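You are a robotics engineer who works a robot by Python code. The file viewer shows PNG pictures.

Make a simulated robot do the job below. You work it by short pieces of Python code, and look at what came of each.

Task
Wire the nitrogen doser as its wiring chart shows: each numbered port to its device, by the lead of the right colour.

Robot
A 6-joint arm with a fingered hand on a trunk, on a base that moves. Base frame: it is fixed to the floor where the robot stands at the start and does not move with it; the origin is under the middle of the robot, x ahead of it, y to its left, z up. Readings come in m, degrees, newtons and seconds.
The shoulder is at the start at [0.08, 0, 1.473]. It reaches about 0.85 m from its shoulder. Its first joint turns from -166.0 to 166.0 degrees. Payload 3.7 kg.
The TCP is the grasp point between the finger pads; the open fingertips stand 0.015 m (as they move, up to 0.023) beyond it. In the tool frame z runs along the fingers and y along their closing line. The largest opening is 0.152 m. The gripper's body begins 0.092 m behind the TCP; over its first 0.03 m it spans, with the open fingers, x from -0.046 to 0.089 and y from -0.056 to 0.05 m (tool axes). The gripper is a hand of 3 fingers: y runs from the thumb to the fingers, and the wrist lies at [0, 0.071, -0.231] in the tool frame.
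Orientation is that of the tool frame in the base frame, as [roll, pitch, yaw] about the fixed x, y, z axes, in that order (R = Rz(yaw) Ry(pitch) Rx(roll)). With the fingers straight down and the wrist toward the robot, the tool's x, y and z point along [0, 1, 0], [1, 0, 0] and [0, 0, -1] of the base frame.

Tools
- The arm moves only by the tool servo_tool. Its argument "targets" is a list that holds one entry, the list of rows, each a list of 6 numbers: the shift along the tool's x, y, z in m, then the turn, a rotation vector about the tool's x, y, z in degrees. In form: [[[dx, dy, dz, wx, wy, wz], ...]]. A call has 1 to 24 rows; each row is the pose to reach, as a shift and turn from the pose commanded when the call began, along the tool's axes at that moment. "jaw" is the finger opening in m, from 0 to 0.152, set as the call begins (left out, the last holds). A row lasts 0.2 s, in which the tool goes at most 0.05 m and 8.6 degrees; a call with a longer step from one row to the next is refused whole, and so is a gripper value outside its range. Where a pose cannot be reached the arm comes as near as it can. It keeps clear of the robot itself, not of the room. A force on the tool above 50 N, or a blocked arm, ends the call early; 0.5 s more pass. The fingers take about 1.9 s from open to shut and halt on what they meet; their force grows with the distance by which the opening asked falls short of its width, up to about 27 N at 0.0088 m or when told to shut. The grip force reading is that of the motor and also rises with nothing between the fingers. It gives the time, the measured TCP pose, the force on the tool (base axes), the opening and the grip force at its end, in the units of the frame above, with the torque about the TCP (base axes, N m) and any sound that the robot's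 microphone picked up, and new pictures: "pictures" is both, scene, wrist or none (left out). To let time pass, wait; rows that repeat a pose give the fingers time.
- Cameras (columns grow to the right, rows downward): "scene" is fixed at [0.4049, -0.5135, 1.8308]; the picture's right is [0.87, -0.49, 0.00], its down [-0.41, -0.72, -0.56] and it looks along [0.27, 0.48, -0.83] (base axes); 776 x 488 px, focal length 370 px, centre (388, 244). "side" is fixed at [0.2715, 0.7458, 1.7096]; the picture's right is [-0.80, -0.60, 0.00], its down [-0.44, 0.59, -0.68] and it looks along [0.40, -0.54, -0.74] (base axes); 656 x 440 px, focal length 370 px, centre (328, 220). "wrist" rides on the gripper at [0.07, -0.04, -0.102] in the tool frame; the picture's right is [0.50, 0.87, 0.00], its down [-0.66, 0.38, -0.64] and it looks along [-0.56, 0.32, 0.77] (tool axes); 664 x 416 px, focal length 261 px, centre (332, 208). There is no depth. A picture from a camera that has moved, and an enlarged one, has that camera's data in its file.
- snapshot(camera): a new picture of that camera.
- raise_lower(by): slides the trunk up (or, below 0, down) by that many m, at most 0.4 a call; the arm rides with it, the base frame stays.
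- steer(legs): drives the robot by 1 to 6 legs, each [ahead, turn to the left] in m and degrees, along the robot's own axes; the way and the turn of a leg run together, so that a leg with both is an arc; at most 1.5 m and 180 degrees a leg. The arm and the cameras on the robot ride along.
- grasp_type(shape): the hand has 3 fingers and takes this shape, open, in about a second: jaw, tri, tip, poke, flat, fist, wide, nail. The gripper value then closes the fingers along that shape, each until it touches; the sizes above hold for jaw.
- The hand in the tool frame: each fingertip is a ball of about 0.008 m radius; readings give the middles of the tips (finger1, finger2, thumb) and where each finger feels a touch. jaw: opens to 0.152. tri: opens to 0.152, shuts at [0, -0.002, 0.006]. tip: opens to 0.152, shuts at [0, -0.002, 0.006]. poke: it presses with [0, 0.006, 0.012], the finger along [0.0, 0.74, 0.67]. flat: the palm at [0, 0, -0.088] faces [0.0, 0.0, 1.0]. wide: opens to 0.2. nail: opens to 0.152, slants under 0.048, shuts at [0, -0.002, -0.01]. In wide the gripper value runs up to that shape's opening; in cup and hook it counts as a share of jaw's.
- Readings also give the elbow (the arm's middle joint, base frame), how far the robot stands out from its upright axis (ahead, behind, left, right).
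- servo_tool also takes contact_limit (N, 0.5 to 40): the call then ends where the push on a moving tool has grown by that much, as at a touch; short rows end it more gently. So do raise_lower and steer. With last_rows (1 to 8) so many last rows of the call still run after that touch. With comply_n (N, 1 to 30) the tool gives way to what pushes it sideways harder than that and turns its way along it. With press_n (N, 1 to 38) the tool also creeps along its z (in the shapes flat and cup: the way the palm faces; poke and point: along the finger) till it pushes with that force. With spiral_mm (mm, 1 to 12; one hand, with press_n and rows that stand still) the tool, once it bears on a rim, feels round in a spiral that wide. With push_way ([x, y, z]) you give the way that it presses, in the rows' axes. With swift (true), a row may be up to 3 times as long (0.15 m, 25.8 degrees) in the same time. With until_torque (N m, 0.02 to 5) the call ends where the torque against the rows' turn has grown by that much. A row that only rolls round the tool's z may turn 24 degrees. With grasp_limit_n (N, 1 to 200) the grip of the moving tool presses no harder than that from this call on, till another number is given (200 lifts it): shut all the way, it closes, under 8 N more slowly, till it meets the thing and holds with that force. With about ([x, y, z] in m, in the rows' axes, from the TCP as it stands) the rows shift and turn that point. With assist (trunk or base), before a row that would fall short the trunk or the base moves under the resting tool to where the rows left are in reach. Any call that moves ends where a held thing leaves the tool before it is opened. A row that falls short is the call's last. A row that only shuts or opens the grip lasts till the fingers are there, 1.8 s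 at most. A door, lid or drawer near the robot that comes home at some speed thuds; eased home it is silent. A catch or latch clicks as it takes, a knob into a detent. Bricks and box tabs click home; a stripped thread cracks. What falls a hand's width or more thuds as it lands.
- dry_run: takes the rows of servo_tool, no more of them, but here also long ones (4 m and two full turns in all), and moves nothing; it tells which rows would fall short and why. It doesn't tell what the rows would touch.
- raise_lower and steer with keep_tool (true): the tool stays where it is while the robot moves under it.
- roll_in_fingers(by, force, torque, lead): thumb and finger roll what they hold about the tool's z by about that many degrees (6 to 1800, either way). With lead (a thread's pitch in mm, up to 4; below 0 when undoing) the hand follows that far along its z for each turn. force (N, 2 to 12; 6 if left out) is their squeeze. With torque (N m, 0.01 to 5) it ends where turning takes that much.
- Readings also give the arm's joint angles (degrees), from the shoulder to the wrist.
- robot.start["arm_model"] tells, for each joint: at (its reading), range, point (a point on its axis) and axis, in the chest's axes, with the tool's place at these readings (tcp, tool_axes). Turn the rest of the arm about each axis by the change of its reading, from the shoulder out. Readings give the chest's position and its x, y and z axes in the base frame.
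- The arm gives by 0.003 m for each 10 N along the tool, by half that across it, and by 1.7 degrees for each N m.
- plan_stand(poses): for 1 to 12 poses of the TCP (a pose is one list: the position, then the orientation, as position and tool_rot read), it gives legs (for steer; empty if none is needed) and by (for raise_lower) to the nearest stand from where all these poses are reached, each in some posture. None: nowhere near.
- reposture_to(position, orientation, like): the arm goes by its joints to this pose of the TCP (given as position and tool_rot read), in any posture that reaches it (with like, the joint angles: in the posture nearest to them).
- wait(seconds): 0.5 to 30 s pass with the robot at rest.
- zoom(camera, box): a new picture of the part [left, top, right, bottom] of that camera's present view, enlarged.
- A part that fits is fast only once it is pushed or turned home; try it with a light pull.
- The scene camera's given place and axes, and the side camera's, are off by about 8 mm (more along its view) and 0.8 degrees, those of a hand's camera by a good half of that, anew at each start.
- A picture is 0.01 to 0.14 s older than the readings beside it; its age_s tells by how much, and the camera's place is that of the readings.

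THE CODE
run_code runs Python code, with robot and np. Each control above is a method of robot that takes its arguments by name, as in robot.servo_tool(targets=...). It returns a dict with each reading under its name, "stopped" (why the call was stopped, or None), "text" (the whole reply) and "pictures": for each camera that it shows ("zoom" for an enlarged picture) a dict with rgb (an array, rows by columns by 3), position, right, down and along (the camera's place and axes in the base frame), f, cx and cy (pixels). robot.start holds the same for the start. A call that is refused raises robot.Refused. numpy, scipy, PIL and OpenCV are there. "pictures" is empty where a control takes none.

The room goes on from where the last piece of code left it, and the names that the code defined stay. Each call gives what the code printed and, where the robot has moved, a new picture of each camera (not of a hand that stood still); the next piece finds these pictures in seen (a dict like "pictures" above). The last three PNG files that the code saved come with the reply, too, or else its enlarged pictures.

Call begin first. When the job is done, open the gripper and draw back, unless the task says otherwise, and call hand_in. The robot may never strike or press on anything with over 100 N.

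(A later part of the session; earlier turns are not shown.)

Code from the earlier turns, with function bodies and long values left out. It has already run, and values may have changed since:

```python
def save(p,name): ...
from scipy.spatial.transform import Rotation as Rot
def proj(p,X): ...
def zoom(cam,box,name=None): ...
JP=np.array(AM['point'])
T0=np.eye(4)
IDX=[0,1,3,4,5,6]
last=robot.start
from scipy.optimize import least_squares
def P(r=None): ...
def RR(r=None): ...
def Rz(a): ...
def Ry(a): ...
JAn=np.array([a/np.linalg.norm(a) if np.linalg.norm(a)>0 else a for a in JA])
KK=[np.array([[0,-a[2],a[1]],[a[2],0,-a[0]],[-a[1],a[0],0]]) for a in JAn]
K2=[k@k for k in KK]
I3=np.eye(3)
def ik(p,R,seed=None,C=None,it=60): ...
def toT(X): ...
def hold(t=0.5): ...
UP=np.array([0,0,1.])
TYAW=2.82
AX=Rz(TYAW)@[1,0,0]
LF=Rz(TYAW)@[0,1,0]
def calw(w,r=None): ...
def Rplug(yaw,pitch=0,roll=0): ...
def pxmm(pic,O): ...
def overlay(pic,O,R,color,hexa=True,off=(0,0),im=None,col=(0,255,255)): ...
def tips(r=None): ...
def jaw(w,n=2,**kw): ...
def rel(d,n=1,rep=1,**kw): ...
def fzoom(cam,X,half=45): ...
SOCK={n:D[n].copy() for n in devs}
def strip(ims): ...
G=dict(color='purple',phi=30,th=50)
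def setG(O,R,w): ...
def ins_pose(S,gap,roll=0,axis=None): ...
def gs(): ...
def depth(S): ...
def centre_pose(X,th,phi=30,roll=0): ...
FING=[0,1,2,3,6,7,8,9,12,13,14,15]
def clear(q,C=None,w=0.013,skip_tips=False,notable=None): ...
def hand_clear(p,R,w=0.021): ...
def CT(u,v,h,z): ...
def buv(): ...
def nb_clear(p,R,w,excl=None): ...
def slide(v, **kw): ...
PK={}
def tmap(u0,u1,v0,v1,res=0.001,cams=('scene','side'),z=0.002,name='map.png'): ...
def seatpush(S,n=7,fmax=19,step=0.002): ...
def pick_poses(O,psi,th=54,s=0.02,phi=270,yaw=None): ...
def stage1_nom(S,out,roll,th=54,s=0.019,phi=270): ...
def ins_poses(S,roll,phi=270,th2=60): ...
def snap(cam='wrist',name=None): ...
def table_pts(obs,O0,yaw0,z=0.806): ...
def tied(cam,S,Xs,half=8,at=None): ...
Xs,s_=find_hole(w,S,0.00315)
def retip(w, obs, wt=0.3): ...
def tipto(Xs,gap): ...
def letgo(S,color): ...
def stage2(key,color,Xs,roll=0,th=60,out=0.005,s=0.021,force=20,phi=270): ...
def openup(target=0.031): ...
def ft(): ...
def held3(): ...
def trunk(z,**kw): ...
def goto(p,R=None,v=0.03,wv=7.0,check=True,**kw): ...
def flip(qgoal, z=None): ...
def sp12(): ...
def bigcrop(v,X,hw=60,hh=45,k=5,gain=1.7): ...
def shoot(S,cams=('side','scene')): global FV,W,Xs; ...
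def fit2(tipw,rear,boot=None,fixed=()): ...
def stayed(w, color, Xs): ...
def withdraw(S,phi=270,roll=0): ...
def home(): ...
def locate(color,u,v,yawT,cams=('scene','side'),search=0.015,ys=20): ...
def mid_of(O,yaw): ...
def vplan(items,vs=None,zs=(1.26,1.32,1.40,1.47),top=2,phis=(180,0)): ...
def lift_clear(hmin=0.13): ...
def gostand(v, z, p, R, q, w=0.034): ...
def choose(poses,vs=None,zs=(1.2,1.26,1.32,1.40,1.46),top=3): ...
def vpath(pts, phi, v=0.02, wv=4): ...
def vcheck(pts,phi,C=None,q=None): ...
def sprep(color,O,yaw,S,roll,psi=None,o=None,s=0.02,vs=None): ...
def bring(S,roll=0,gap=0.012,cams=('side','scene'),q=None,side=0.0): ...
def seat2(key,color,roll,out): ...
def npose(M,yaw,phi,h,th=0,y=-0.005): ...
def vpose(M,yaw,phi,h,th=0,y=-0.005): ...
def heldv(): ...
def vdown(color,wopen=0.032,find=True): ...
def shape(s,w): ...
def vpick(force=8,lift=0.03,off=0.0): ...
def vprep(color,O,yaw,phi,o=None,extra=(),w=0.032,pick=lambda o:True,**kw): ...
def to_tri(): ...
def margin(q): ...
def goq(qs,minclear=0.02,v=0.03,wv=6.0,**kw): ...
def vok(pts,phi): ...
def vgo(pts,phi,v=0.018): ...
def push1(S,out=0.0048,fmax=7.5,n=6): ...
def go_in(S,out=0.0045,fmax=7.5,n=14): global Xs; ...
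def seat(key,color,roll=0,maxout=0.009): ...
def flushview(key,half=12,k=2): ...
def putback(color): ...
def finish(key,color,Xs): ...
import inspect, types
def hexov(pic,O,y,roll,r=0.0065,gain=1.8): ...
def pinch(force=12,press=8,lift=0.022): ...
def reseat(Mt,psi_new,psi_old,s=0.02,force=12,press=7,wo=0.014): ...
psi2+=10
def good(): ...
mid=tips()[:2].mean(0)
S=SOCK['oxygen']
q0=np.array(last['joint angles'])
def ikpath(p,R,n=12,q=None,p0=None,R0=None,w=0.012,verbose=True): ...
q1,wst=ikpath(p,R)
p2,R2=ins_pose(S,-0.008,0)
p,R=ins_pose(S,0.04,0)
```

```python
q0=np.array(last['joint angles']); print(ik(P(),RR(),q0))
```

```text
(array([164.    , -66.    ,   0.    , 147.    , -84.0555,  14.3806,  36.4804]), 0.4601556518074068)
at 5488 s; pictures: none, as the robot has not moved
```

```python
am=robot.start['arm_model'];print(am.keys() if isinstance(am,dict) else type(am))
js=am['joints'] if isinstance(am,dict) and 'joints' in am else None
print(str(am)[:900])
import dis
used=set()
def gl(code):
    for ins in dis.get_instructions(code):
        if ins.opname=='LOAD_GLOBAL': used.add(ins.argval)
    for c in code.co_consts:
        if isinstance(c,types.CodeType): gl(c)
for k,v_ in list(globals().items()):
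    if isinstance(v_,types.FunctionType) and v_.__globals__ is globals(): gl(v_.__code__)
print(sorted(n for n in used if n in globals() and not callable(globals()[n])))
```

```text
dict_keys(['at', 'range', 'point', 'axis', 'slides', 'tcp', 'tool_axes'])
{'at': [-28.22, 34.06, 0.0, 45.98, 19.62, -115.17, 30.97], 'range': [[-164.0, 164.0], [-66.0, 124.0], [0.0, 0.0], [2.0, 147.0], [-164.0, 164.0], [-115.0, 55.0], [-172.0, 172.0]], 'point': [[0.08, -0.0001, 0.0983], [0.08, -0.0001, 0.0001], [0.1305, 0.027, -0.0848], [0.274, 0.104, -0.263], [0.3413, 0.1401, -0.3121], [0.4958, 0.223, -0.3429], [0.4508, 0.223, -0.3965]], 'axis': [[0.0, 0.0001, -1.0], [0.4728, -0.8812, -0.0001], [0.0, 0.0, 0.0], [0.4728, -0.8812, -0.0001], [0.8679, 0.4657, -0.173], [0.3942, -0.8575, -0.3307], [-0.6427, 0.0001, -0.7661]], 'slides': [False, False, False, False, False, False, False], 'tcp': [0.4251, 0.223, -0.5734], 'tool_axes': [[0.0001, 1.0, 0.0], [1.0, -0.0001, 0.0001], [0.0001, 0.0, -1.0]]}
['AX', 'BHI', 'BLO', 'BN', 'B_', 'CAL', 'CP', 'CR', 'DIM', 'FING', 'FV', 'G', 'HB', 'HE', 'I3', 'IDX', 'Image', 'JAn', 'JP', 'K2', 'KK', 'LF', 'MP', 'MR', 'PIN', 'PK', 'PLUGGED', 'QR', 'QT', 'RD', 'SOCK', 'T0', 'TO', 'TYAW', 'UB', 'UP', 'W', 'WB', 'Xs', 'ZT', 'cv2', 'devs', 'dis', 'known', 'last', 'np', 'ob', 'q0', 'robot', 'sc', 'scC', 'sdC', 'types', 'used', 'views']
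at 5488 s; pictures: none, as the robot has not moved
```

```python
QREF_=np.array(am['at'],float);q0=QREF_.copy()
def fk(q,allj=False):
    R=I3;t=np.zeros(3);pts=[];axs=[]
    for i in IDX:
        th=np.radians(q[i]-QREF_[i]);E=I3+np.sin(th)*KK[i]+(1-np.cos(th))*K2[i]
        pts.append(R@JP[i]+t);axs.append(R@JAn[i])
        t=R@(JP[i]-E@JP[i])+t;R=R@E
    T=np.eye(4);T[:3,:3]=R@T0[:3,:3];T[:3,3]=R@T0[:3,3]+t
    return (T,np.array(pts),np.array(axs)) if allj else T
print(ik(P(),RR()),last['joint angles'])
p,R=ins_pose(S,0.04,0);q1,wst=ikpath(p,R);p2,R2=ins_pose(S,-0.008,0);q2,wst2=ikpath(p2,R2,q=q1,p0=p,R0=R)
if wst[0]>0.02 and wst[1]>4 and wst[2]<2e-4:
    G['roll']=0;goto(p,R,v=0.008,wv=2);gs()
    if good():
        goto(*ins_pose(S,0.012,0),v=0.007,wv=2.5,contact_limit=3);hold();gs();shoot(S,('side','scene'))
```

```text
(array([122.6308,  -2.8336,   0.    , 111.3623,  78.9545, -50.0585, 111.3603]), 7.924373048351994e-06) [122.4, -3.1, 0.0, 111.5, 78.9, -49.8, 111.2]
[108.  14.   0.  92.  58. -22. 125.] clear 0.061 margin 18 err 0.0000
[106.  22.   0.  80.  65. -18. 117.] clear 0.016 margin 47 err 0.0000
grip w 0.0004 gf 8.5 sep 21.1 touch [1, 1, 0] F [0.1, -0.6, -0.8] 
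grip w 0.0004 gf 11.8 sep 20.3 touch [1, 1, 0] F [-0.1, -0.1, 0.6] 
wrist hole 0.95 [ 0.   0.  -0.1]
side hole score 0.97 [-0.   0.8  0.9]
scene hole score 0.97 [-0.  -0.3  1.5]
nominal tip px [[258.0, 85.0], [423.0, 254.0], [211.0, 280.0]]
at 5494 s; pictures: scene, wrist, side, v0.png, v1.png, v2.png
```

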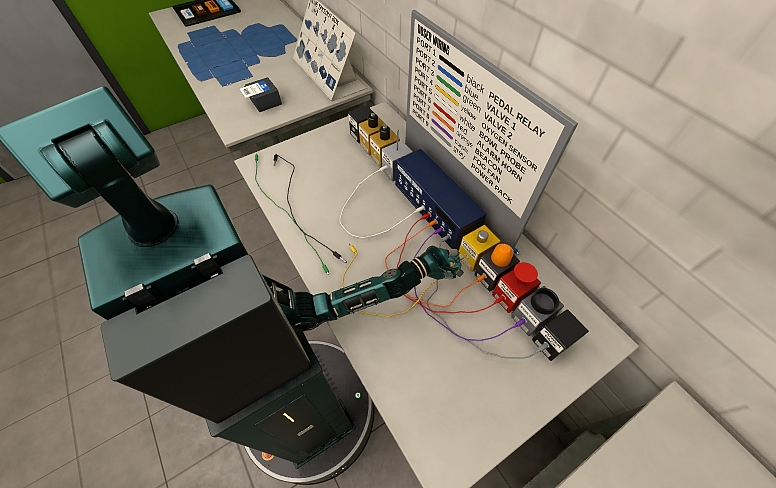

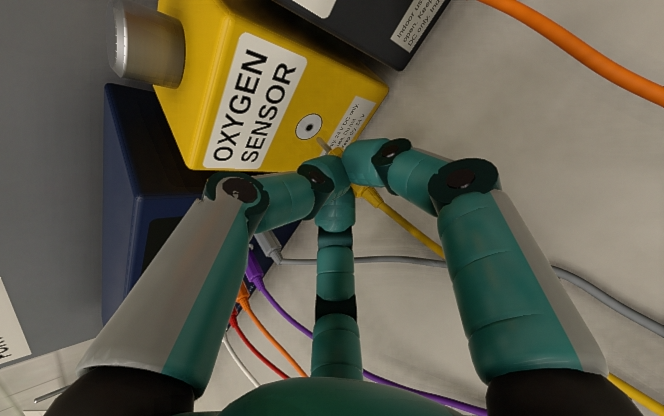

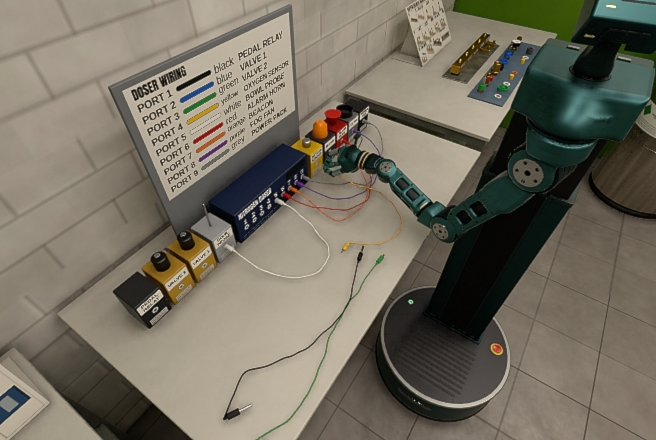

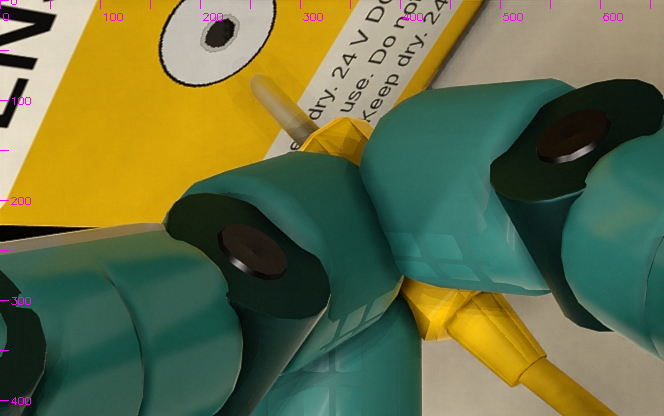

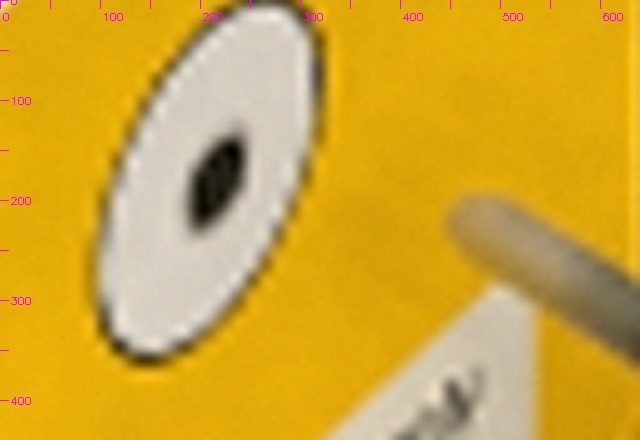

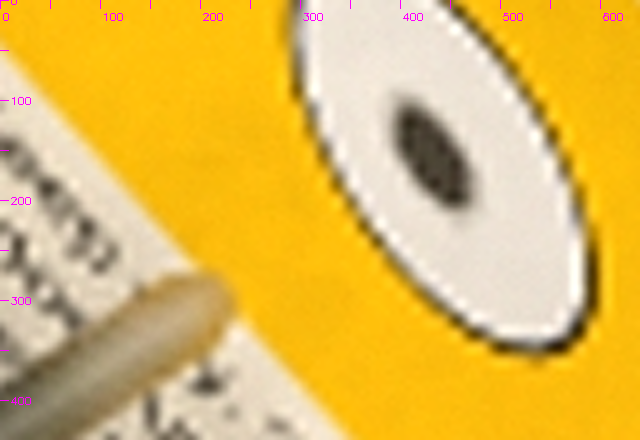

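```python
ov=fit2((255,78),(472,310),(531,370),fixed=[(0,450,207),(1,229,288)]);save(ov,'t.png')
p,R=ins_pose(Xs,0.006,0);ikpath(p,R);p,R=ins_pose(Xs,-0.009,0);ikpath(p,R);print(hand_clear(p,R,0.003))
```

```text
res [-0.1  0.1 -1.  -0.8  0.6  1.6  0.5  0.  -0.1 -0.   1.2  1.6  1.7] yaw,pitch [3.6 6.5] lat,up,skew,s [  1.8   7.3   5.2 -19.8]
[105.  22.   0.  86.  37. -25. 145.] clear 0.020 margin 27 err 0.0000
[105.  24.   0.  81.  38. -23. 143.] clear 0.009 margin 29 err 0.0000
(0.0054, 'devR', 13)
at 5494 s; pictures: t.png
```

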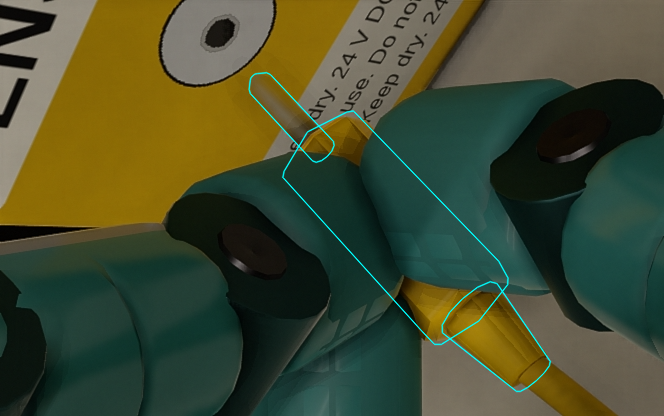

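```python
ims=go_in(S,out=0.0062,fmax=4.6,n=11);save(strip(ims),'t.png');print(depth(Xs))
```

```text
grip w 0.0004 gf 11.9 sep 18.7 touch [1, 1, 0] F [0.0, 0.9, 0.1] 
aim: hole score 0.95 seen-nominal [-0.  -0.1 -1.4] gap 7.1 err(l,up) [1.39 0.46] axis [ 2.7 -0.2]
aim: hole score 0.95 seen-nominal [ 0.   0.  -0.7] gap 6.9 err(l,up) [-0.23  0.97] axis [ 2.7 -0.2]
aim: hole score 0.95 seen-nominal [-0.  -0.5 -0.2] gap 6.7 err(l,up) [-0.2  -1.13] axis [ 2.7 -0.2]
front-to-face 15.2 F(a,l,u) [-0.1  0.4  0.5] w 0.0004 12.2 {} 
front-to-face 13.2 F(a,l,u) [-0.7 -0.5 -0.3] w 0.0004 12.0 {} 
front-to-face 12.0 F(a,l,u) [-1.7 -1.2  0.1] w 0.0004 12.1 {} 
front-to-face 10.6 F(a,l,u) [-2.7 -0.2 -0.4] w 0.0004 12.4 {} 
front-to-face 8.8 F(a,l,u) [-2.1  1.1  0.9] w 0.0004 12.2 {} 
front-to-face 7.6 F(a,l,u) [-1.3  0.6  0.7] w 0.0004 12.1 {} 
front-to-face 6.7 F(a,l,u) [-1.3 -0.4  0.1] w 0.0004 12.3 {} 
front-to-face 2.8 F(a,l,u) [-1.2  0.2  1.1] w 0.0004 12.3 {} 
grip w 0.0004 gf 12.3 sep 17.5 touch None F [-1.2, 0.1, 1.1] 
-0.0028172409899447554
at 5507 s; pictures: scene, wrist, side, t.png
```

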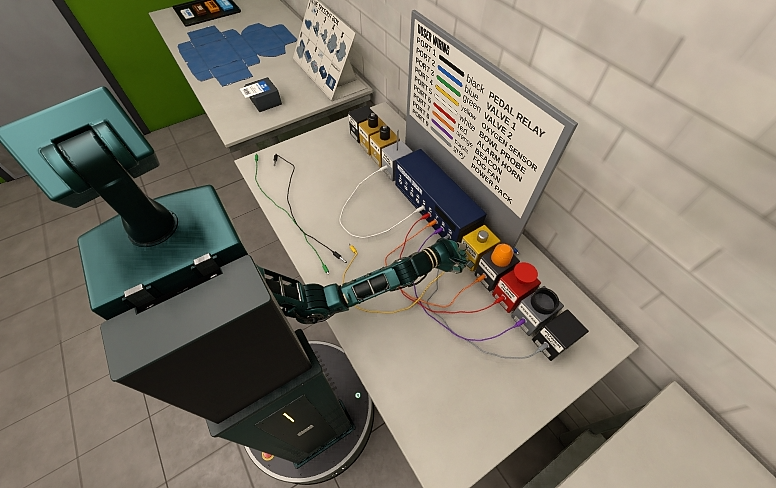

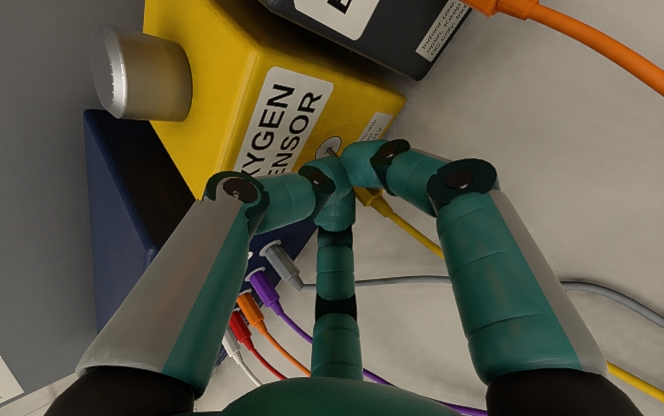

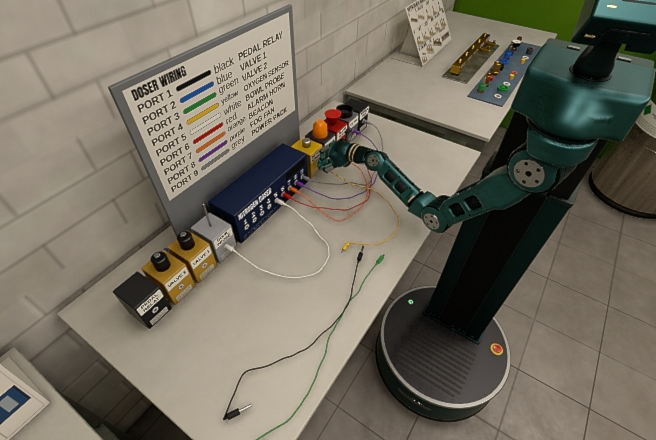

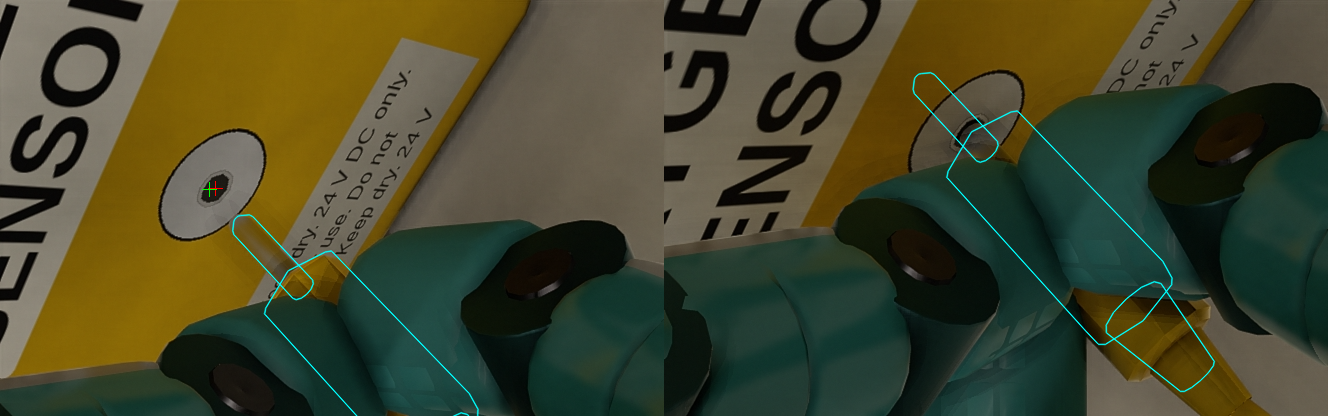

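```python
Wn=calw(zoom('wrist',[290,125,410,230]))
ims=[np.clip(overlay(Wn,Xs-AX*0.010,Rplug(TYAW),'yellow')*1.7,0,255).astype(np.uint8)]
for cam in ('side','scene'):
    v_=bigcrop(fzoom(cam,S-AX*0.02,14),S-AX*0.022,hw=160,hh=104,k=2,gain=1.5);ims.append(overlay(v_,S-AX*0.010,Rplug(TYAW),'yellow'))
save(strip(ims),'t.png');print(((tips()-Xs)@Rz(TYAW)*1000).round(1))
```

```text
[[-22.7  -7.3   5.6]
 [-21.9   9.9   9. ]
 [-21.9   2.6  10.1]]
at 5507 s; pictures: t.png
```

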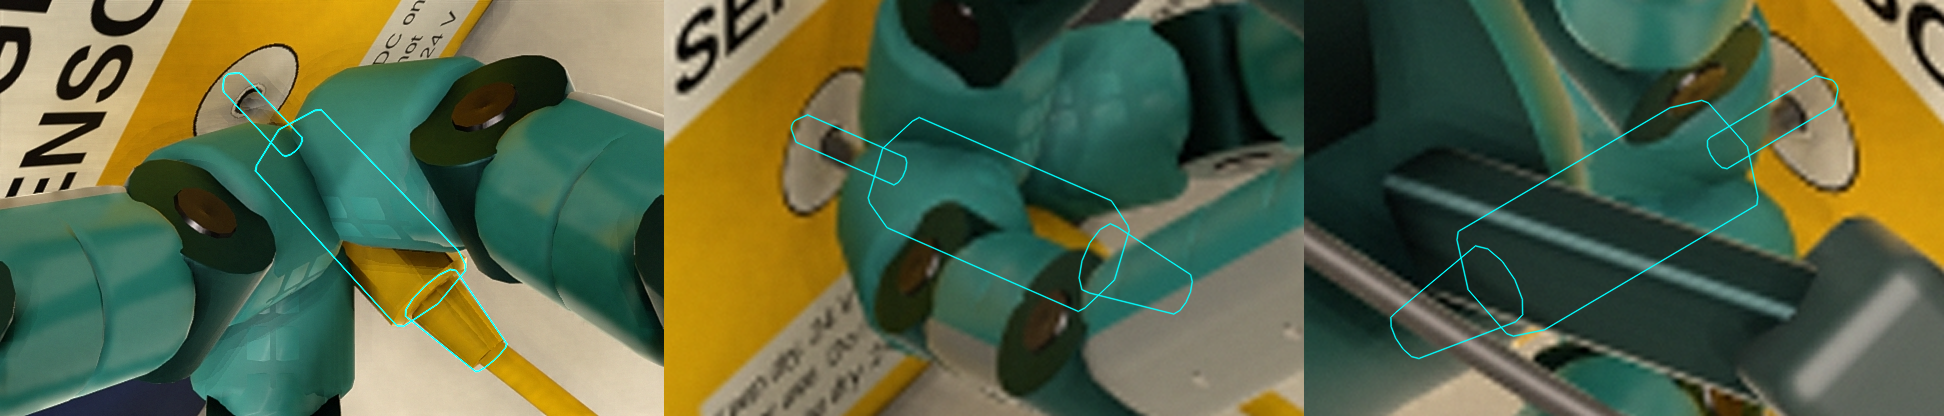

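```python
jaw(0.012,3,grasp_limit_n=200);gs()
rel(-AX*0.004,n=2,rep=1);jaw(0.021,3);hold();gs()
Wn=calw(zoom('wrist',[280,120,400,225]))
ims=[np.clip(overlay(Wn,Xs-AX*0.010,Rplug(TYAW),'yellow')*1.7,0,255).astype(np.uint8)]
for cam in ('side',):
    v_=bigcrop(fzoom(cam,S-AX*0.02,14),S-AX*0.022,hw=160,hh=104,k=2,gain=1.5);ims.append(overlay(v_,S-AX*0.010,Rplug(TYAW),'yellow'))
save(strip(ims),'t.png');print(((tips()-Xs)@Rz(TYAW)*1000).round(1))
```

```text
grip w 0.0131 gf 0.1 sep 25.7 touch None F [0.6, -0.3, 0.2] 
grip w 0.0222 gf 0.0 sep 32.6 touch None F [1.0, -0.7, -0.8] 
[[-29.6 -12.7   4.6]
 [-29.4  19.9   5. ]
 [-10.7   3.5  25.1]]
at 5510 s; pictures: scene, wrist, side, t.png
```

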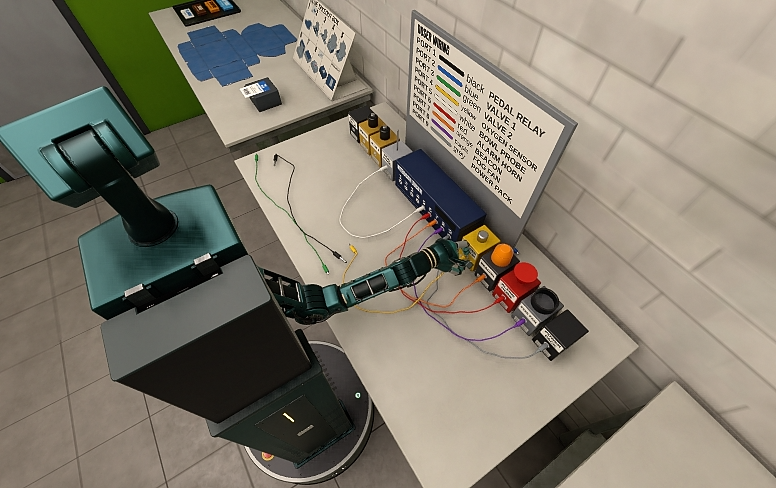

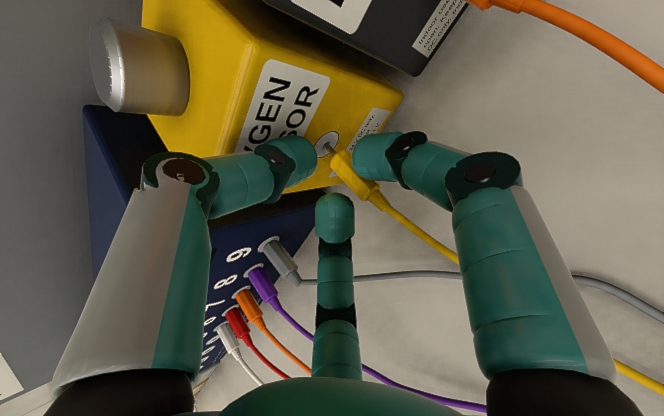

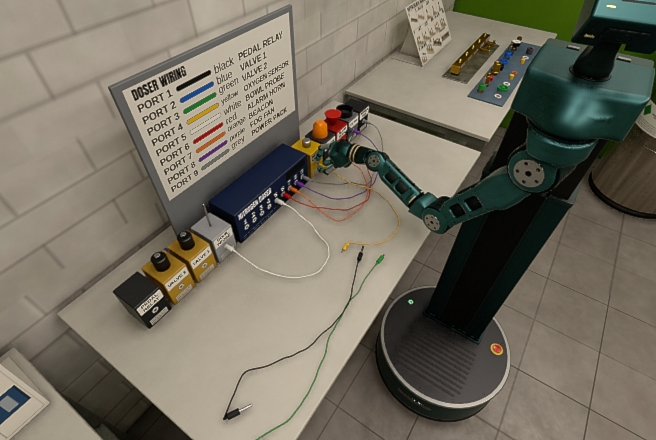

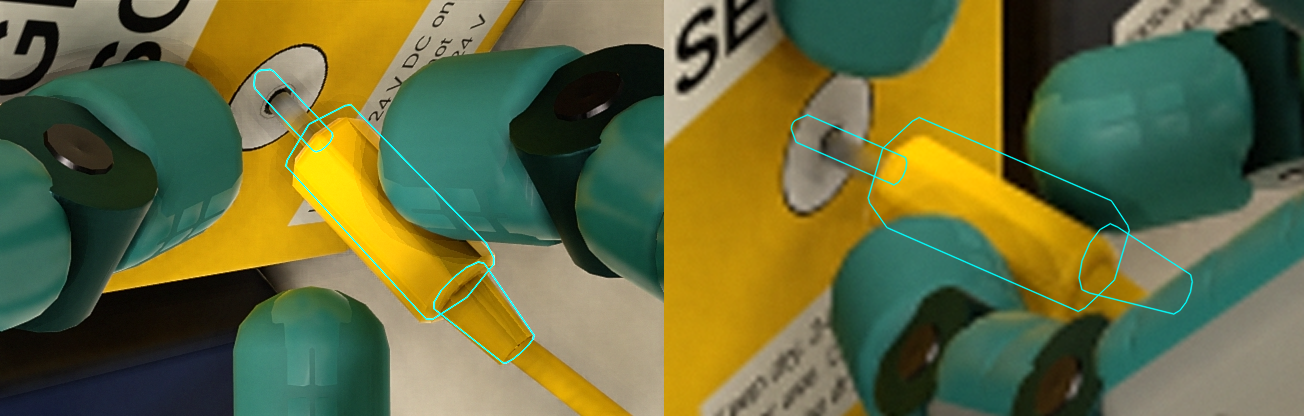

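```python
def f_(x):
    a=Rz(TYAW+x[1])@Ry(-x[2])@[1,0,0];O_=Xs-a*x[0]/1000
    return np.r_[(proj(Wn,O_-a*0.028)-[461,292])/pxmm(Wn,O_),(proj(Wn,O_-a*0.039)-[519,347])/pxmm(Wn,O_),(proj(v_,O_+(S-Xs)-a*0.028)-[436,288])/pxmm(v_,O_),(proj(v_,O_+(S-Xs))-[226,182])/pxmm(v_,O_)]
s_=least_squares(f_,[10,0,0]);print(s_.x.round(1),s_.fun.round(1))
a_=Rz(TYAW+s_.x[1])@Ry(-s_.x[2])@[1,0,0];Mg=Xs-a_*(s_.x[0]/1000+0.020);print(((Mg-Xs)@Rz(TYAW)*1000).round(1))
p,R=centre_pose(Mg,58,270,0);ikpath(p,R);print(hand_clear(p,R,0.021),nb_clear(p,R,0.021))
```

```text
[ 9.8 -2.2  4.6] [ 0.3 -0.3  0.5  0.6 -1.1 -0.4  0.6 -0.6]
[-29.7   1.1  -2.4]
[106.  20.   0.  76.  99. -17.  84.] clear 0.010 margin 30 err 0.0000
(0.0121, 'devR', 12) (31.0, 30.4, 10.0)
at 5510 s; pictures: none, as the robot has not moved
```

```python
p,R=centre_pose(Mg-UP*0.0005,59,270,0)
r=goto(p,R,v=0.002,wv=1.0,contact_limit=2);hold();gs()
if not r['stopped']:
    jaw(0.017,3,grasp_limit_n=200);jaw(0.0,6,grasp_limit_n=8);gs();jaw(0.0,3,grasp_limit_n=20);gs();print(((tips()-Xs)@Rz(TYAW)*1000).round(1).tolist())
    if sp12()>20.5:
        rel(UP*0.0028-LF*0.001+AX*0.001,n=3,rep=1);gs()
        ok=seatpush(Xs,n=9);print(ok)
Wn=calw(zoom('wrist',[280,120,400,225]));save(np.clip(overlay(Wn,Xs,Rplug(TYAW),'yellow')*1.7,0,255).astype(np.uint8),'t.png')
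```

```text
grip w 0.0222 gf 0.1 sep 32.6 touch None F [0.2, -0.9, -1.1] 
grip w 0.0196 gf 5.5 sep 23.8 touch [1, 1, 1] F [0.8, -0.9, 0.5] 
grip w 0.018 gf 15.4 sep 21.6 touch [1, 1, 1] F [1.7, -0.5, 0.9] 
[[-35.5, -11.2, -7.3], [-35.5, 10.4, -8.3], [-24.7, -1.2, 10.0]]
grip w 0.0176 gf 20.2 sep 20.5 touch [1, 1, 1] F [-1.7, 0.5, 1.4] 
[-30.1  -0.9   1.8] F [-4.7  0.8  0.8] w 0.0176 20.1 [1, 1, 1] [] 
[-27.6  -1.2   1.3] F [-1.2 -0.5  2.1] w 0.0176 20.0 [1, 1, 1] [] 
[-27.2  -1.2   1.5] F [-4.5  0.6  0.8] w 0.0176 20.4 [1, 1, 1] [] 
[-26.6  -0.9   1.2] F [-6.9 -0.3  1.3] w 0.0176 20.2 [1, 1, 1] [] 
[-26.6  -0.1   0.5] F [-10.1   0.5   1. ] w 0.0177 19.6 [1, 1, 1] [] 
[-24.4  -1.3   1.8] F [-12.4   0.5  -0.2] w 0.0182 20.1 [1, 1, 1] [] 
[-20.4  -0.3   1.9] F [-9.   0.8  0.5] w 0.0181 19.8 [1, 1, 1] ['heard: snap'] 
True
at 5526 s; pictures: scene, wrist, side, t.png
```

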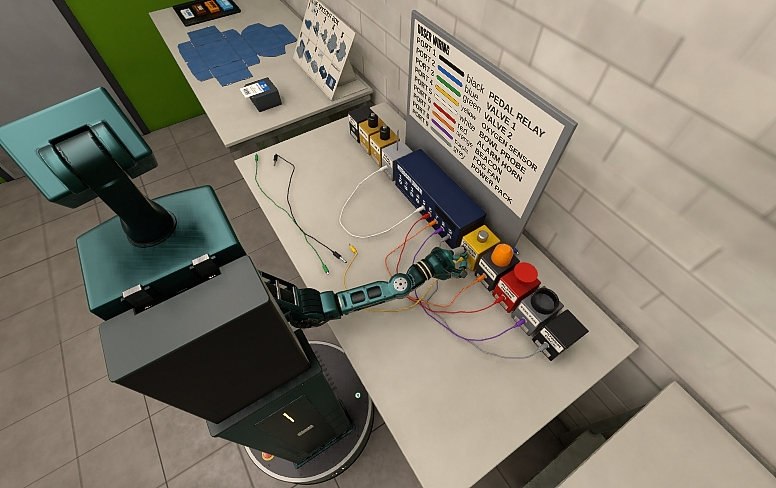

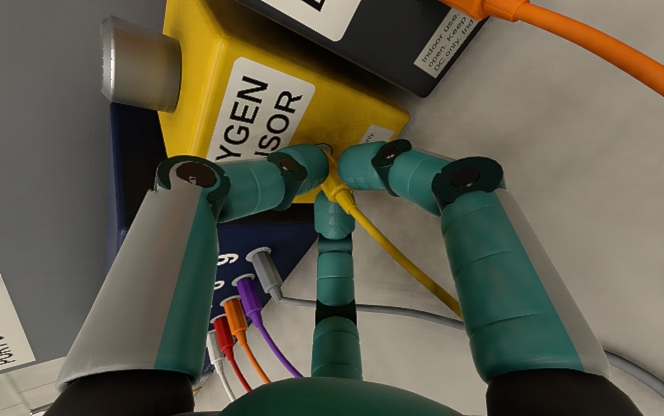

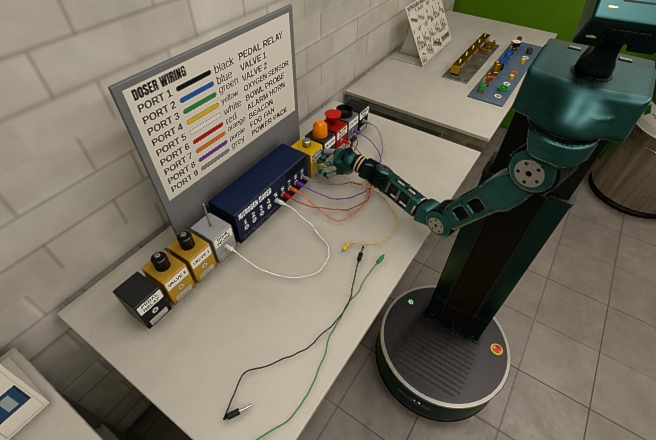

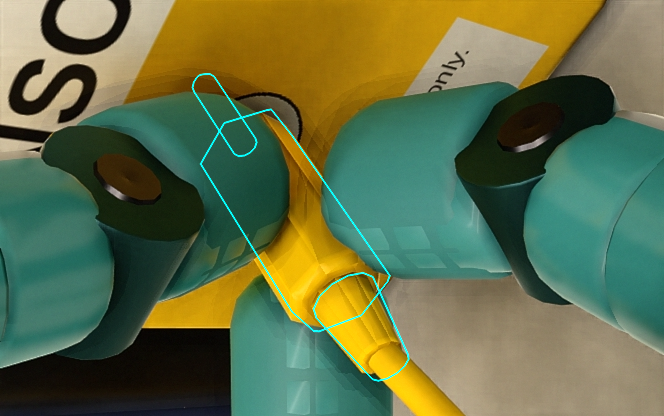

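```python
im=finish('oxygen','yellow',Xs);save(im,'t0.png')
withdraw(Xs,270,0); rel(UP*0.06-AX*0.05,n=4); home(); save(flushview('oxygen'),'t.png'); tmap(-0.5,0.1,-0.64,0.68,res=0.001)
```

```text
press [-20.5   0.1   1.7] [-5.9  0.5  1.4] []
pull [-21.    0.3   0.5] [2.6 1.7 2.7]
grip w 0.0229 gf 0.0 sep 25.5 touch None F [-0.3, -0.1, -0.1] 
grip w 0.0301 gf 0.1 sep 38.9 touch None F [-0.6, -0.3, 0.2] 
F [-0.6, -0.4, 0.3] None
at 5538 s; pictures: scene, wrist, side, t0.png, t.png, map.png
```

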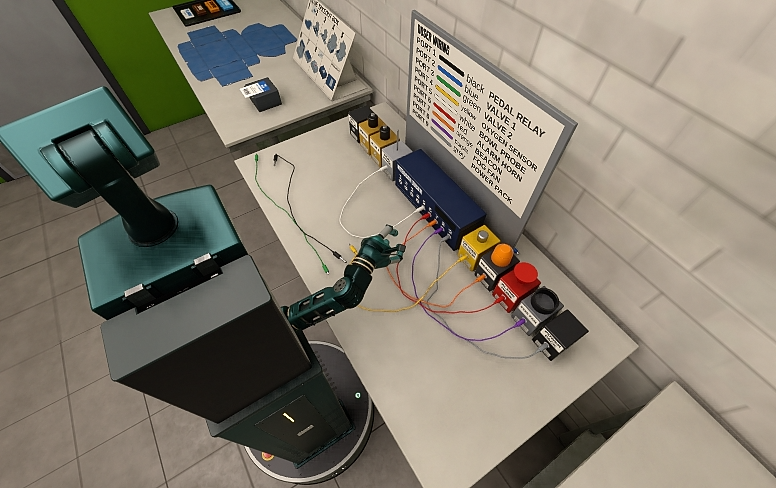

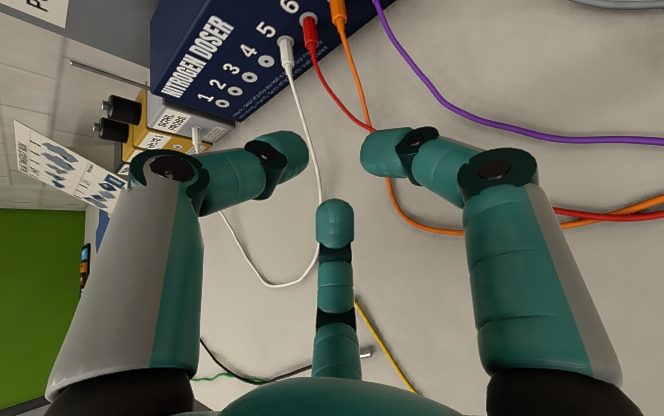

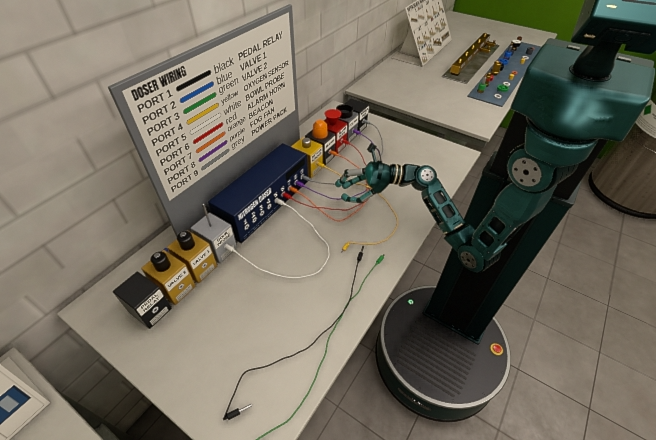

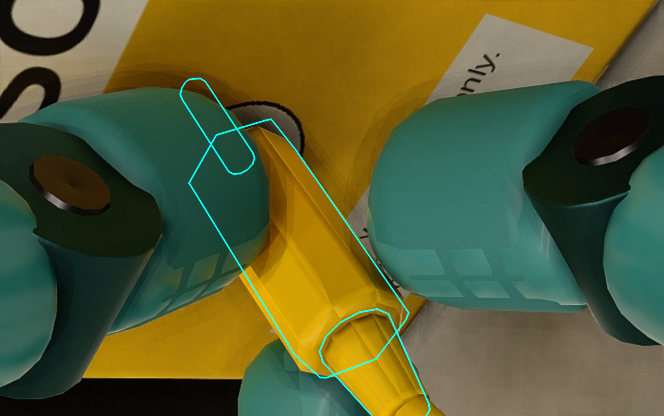

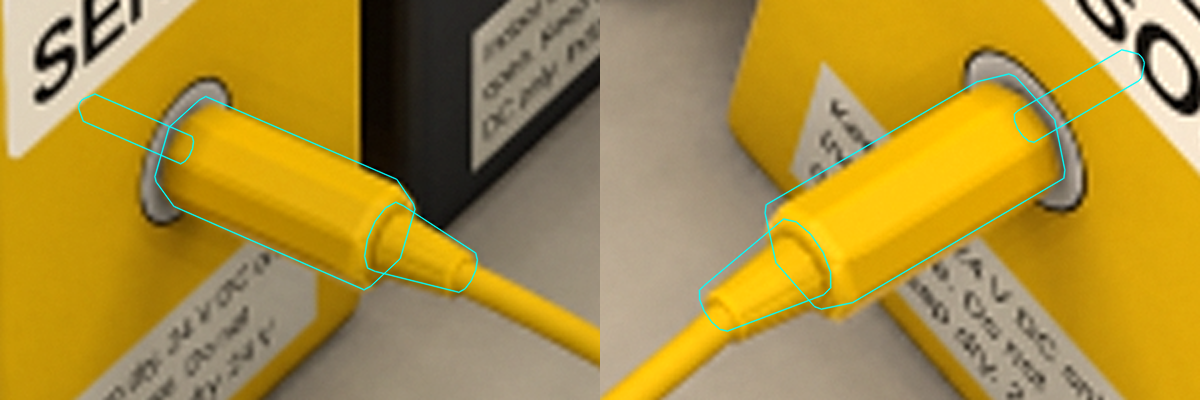

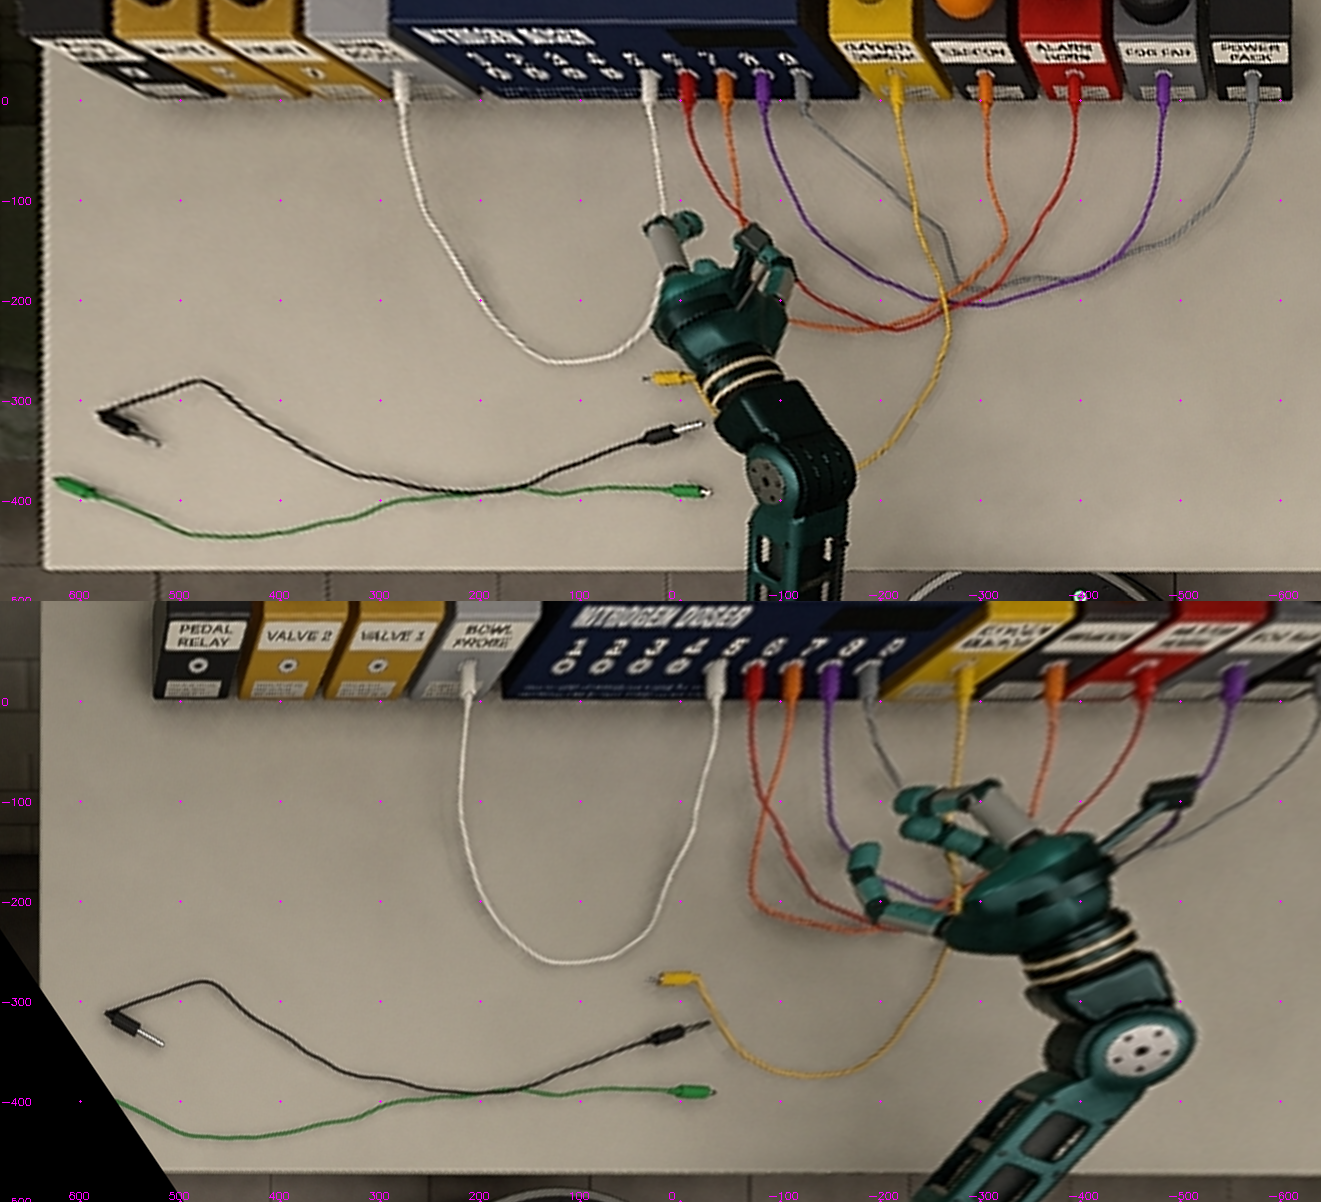

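```python
O,y,im=locate('yellow',-0.278,0.022,90);save(im,'t0.png')
im=vprep('yellow',O,y,180,pick=lambda o:o[7][0][6]<0,vs=[-0.3,-0.25,-0.2,-0.15,-0.1],zs=(1.33,1.4,1.46),w=0.028);save(im,'t.png')
print(toT(PK['O']),PK['yaw'],last['joint angles'],buv())
```

```text
scene [0.6537 0.1463 0.806 ] 94.7 0.49
side [0.6533 0.1474 0.806 ] 94.7 0.49
yellow [-0.2793  0.0227  0.006 ] 94.7
(np.float64(29.7), np.float64(-0.662), -0.3, 1.46, 34, 0.1755) [  53.   14.    0.   75.  -26.  -58. -138.]
via QT
base [-0.666 -0.301 88.08 ] 
wrist fit [-0.9 -0.3] 95.0 0.48
[-0.2789  0.0218  0.006 ] 94.97699115488382 [51.7, 17.6, 0.0, 60.2, -29.7, -47.2, -131.2] [-0.6664 -0.3009 88.08  ]
at 5564 s; pictures: scene, wrist, side, t0.png, t.png
```

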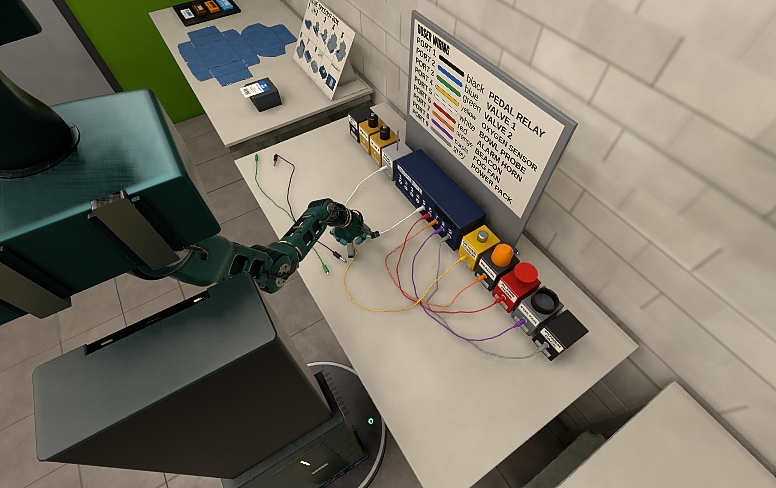

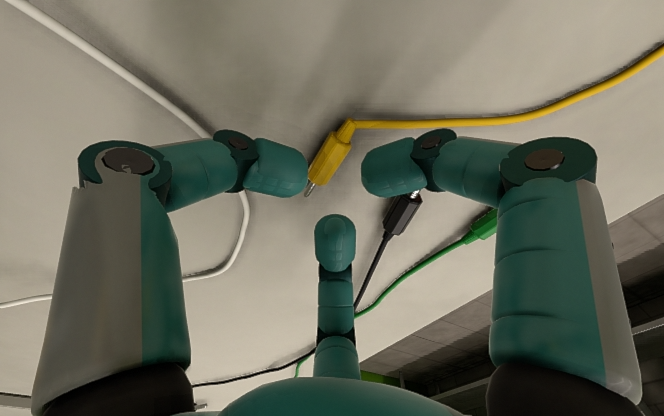

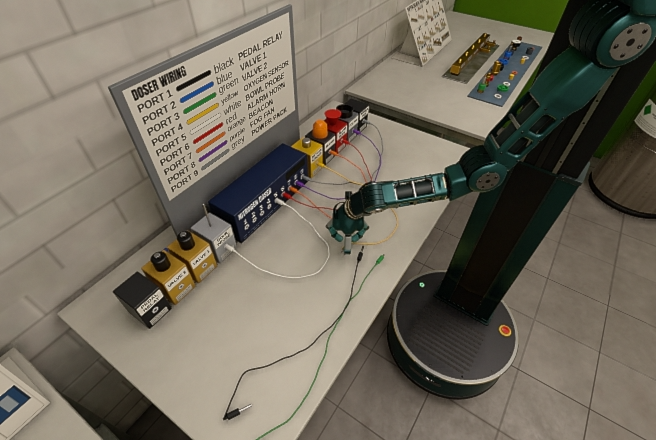

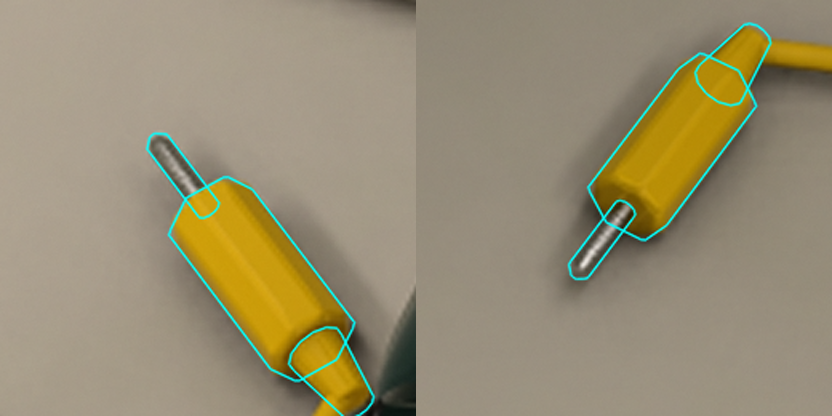

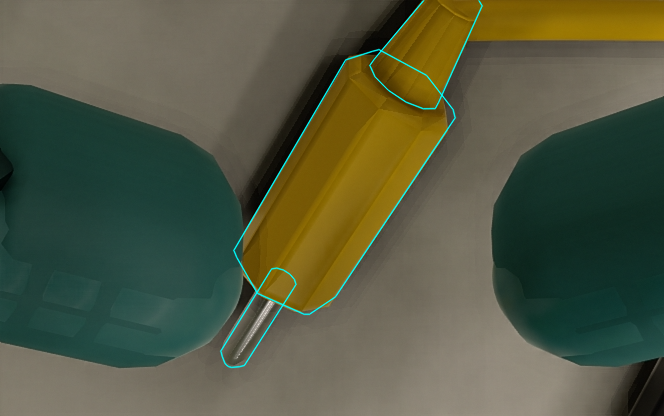

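```python
if vpick():
    ok=vgo([(-0.275,0.015,0.10,85,0),(-0.25,0.04,0.16,65,0)],180)
    if ok:
        slide(0.1,keep_tool=True);ft();print(last['joint angles'],toT(P()),last['chest position'])
        vcheck([(-0.22,0.08,0.15,35,5)],180)
        vcheck([(-0.18,0.10,0.07,20,10),(-0.125,0.095,0.04,5,15),(-0.10,0.09,0.022,0,16)],180,C=CT(*buv(),1.32))
```

```text
w 0.0155 gf 7.6 F [0.7, -0.3, 1.0] touch [1, 1, 1] [[7.6, 4.3, -11.1], [-11.9, 6.4, -11.8], [-0.8, -17.9, -10.2]] h [8.1 8.8 7.3]
w 0.0141 gf 7.7 F [0.1, 0.6, -0.4] touch [1, 1, 1] [[8.0, 4.7, -11.9], [-10.1, 6.2, -13.0], [-0.8, -17.9, -10.2]] h [39.  40.1 37.4]
(-0.275, 0.015, 0.1) F [-0.3, 0.0, -0.5] gf 8.0 [50, 17, 0, 75, -29, -64, -131]
(-0.25, 0.04, 0.16) F [-0.3, -0.7, -0.2] gf 8.3 [48, 27, 0, 72, -36, -81, -115]
base [-0.663  0.1   89.58 ] 
w 0.0123 gf 7.8 F [0.6, 0.4, -0.4] touch [1, 1, 1] [[7.9, 5.2, -10.4], [-10.0, 6.0, -11.3], [-0.8, -17.9, -10.2]] h [158.5 159.5 158.5]
[107.2, 11.4, 0.0, 96.3, -5.0, -67.7, -172.2] [-0.254   0.042   0.1482] [0.2638, 0.2053, 1.4606]
(-0.22, 0.08, 0.15) [97, 16, 0, 88, -27, -73, -130] err 0.0000 margin 42 (0.1841, 'doser')
(-0.18, 0.1, 0.07) [93, 23, 0, 89, -33, -87, -115] err 0.0000 margin 28 (0.1357, 'table')
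(-0.125, 0.095, 0.04) [91, 32, 0, 67, -39, -81, -91] err 0.0000 margin 34 (0.0741, 'doser')
(-0.1, 0.09, 0.022) [91, 39, 0, 50, -41, -76, -80] err 0.0000 margin 39 (0.0466, 'doser')
at 5582 s; pictures: scene, wrist, side
```

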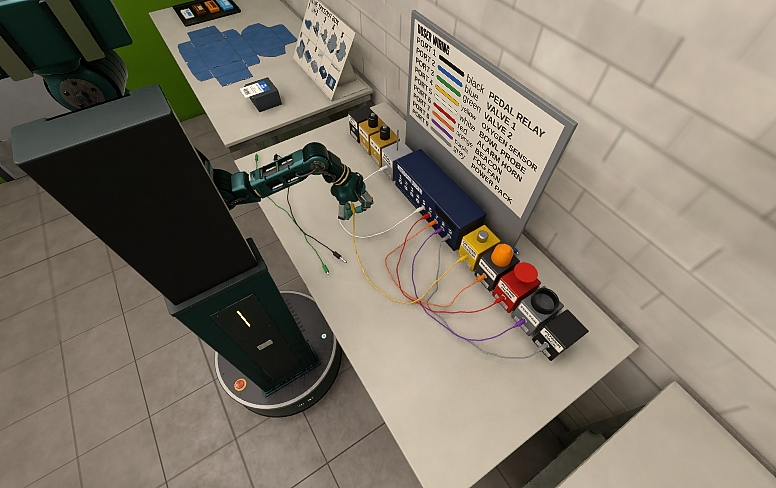

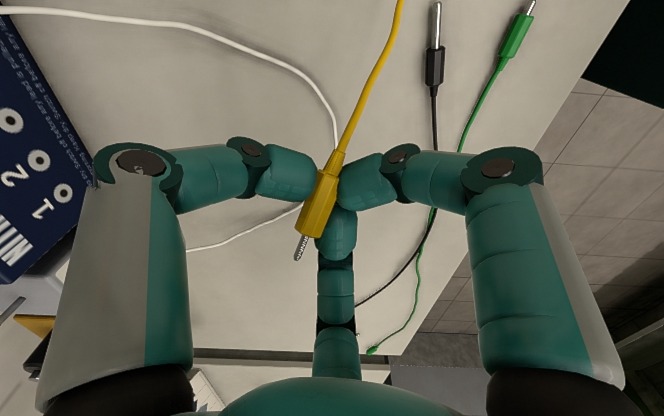

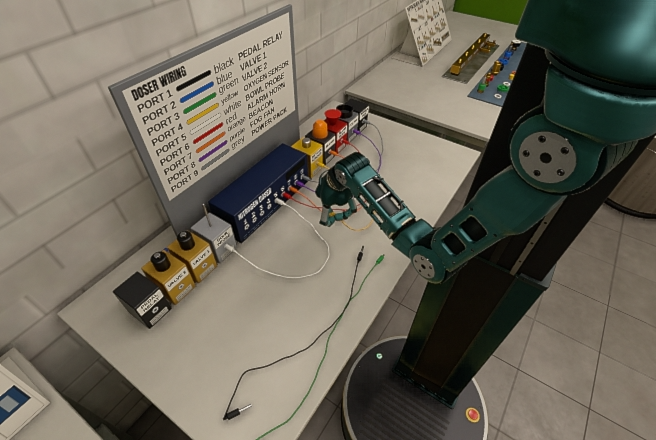

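```python
ok=vgo([(-0.22,0.08,0.17,35,5)],180)
if ok:
    trunk(1.36);ok=vgo([(-0.18,0.10,0.08,20,10)],180)
if ok:
    trunk(1.32,keep_tool=True);ok=vgo([(-0.125,0.095,0.04,5,15),(-0.10,0.09,0.022,0,16)],180)
ft()
if ok:
    O,y,im=vdown('yellow');save(im,'t.png')
```

```text
(-0.22, 0.08, 0.17) F [-0.7, 0.2, -0.4] gf 7.9 [97, 16, 0, 92, -26, -77, -132]
(-0.18, 0.1, 0.08) F [-0.5, 0.2, -0.5] gf 8.1 [92, 22, 0, 84, -34, -81, -111]
(-0.125, 0.095, 0.04) F [0.4, 0.6, 0.3] gf 7.7 [92, 32, 0, 66, -38, -80, -91]
(-0.1, 0.09, 0.022) F [0.0, 0.4, 0.4] gf 7.6 [91, 40, 0, 47, -41, -74, -79]
w 0.0122 gf 7.6 F [0.0, 0.4, 0.4] touch [1, 1, 1] [[8.0, 3.3, -11.3], [-10.0, 6.0, -11.3], [-0.8, -17.9, -10.2]] h [18.8 23.7 20.2]
down [12.3 16.3 12.5] True
grip w 0.0327 gf 0.0 sep 42.1 touch None F [-0.8, -0.3, 0.4] 
yellow [-0.0816  0.0925  0.006 ] 16.8 0.38
at 5598 s; pictures: scene, wrist, side, t.png
```

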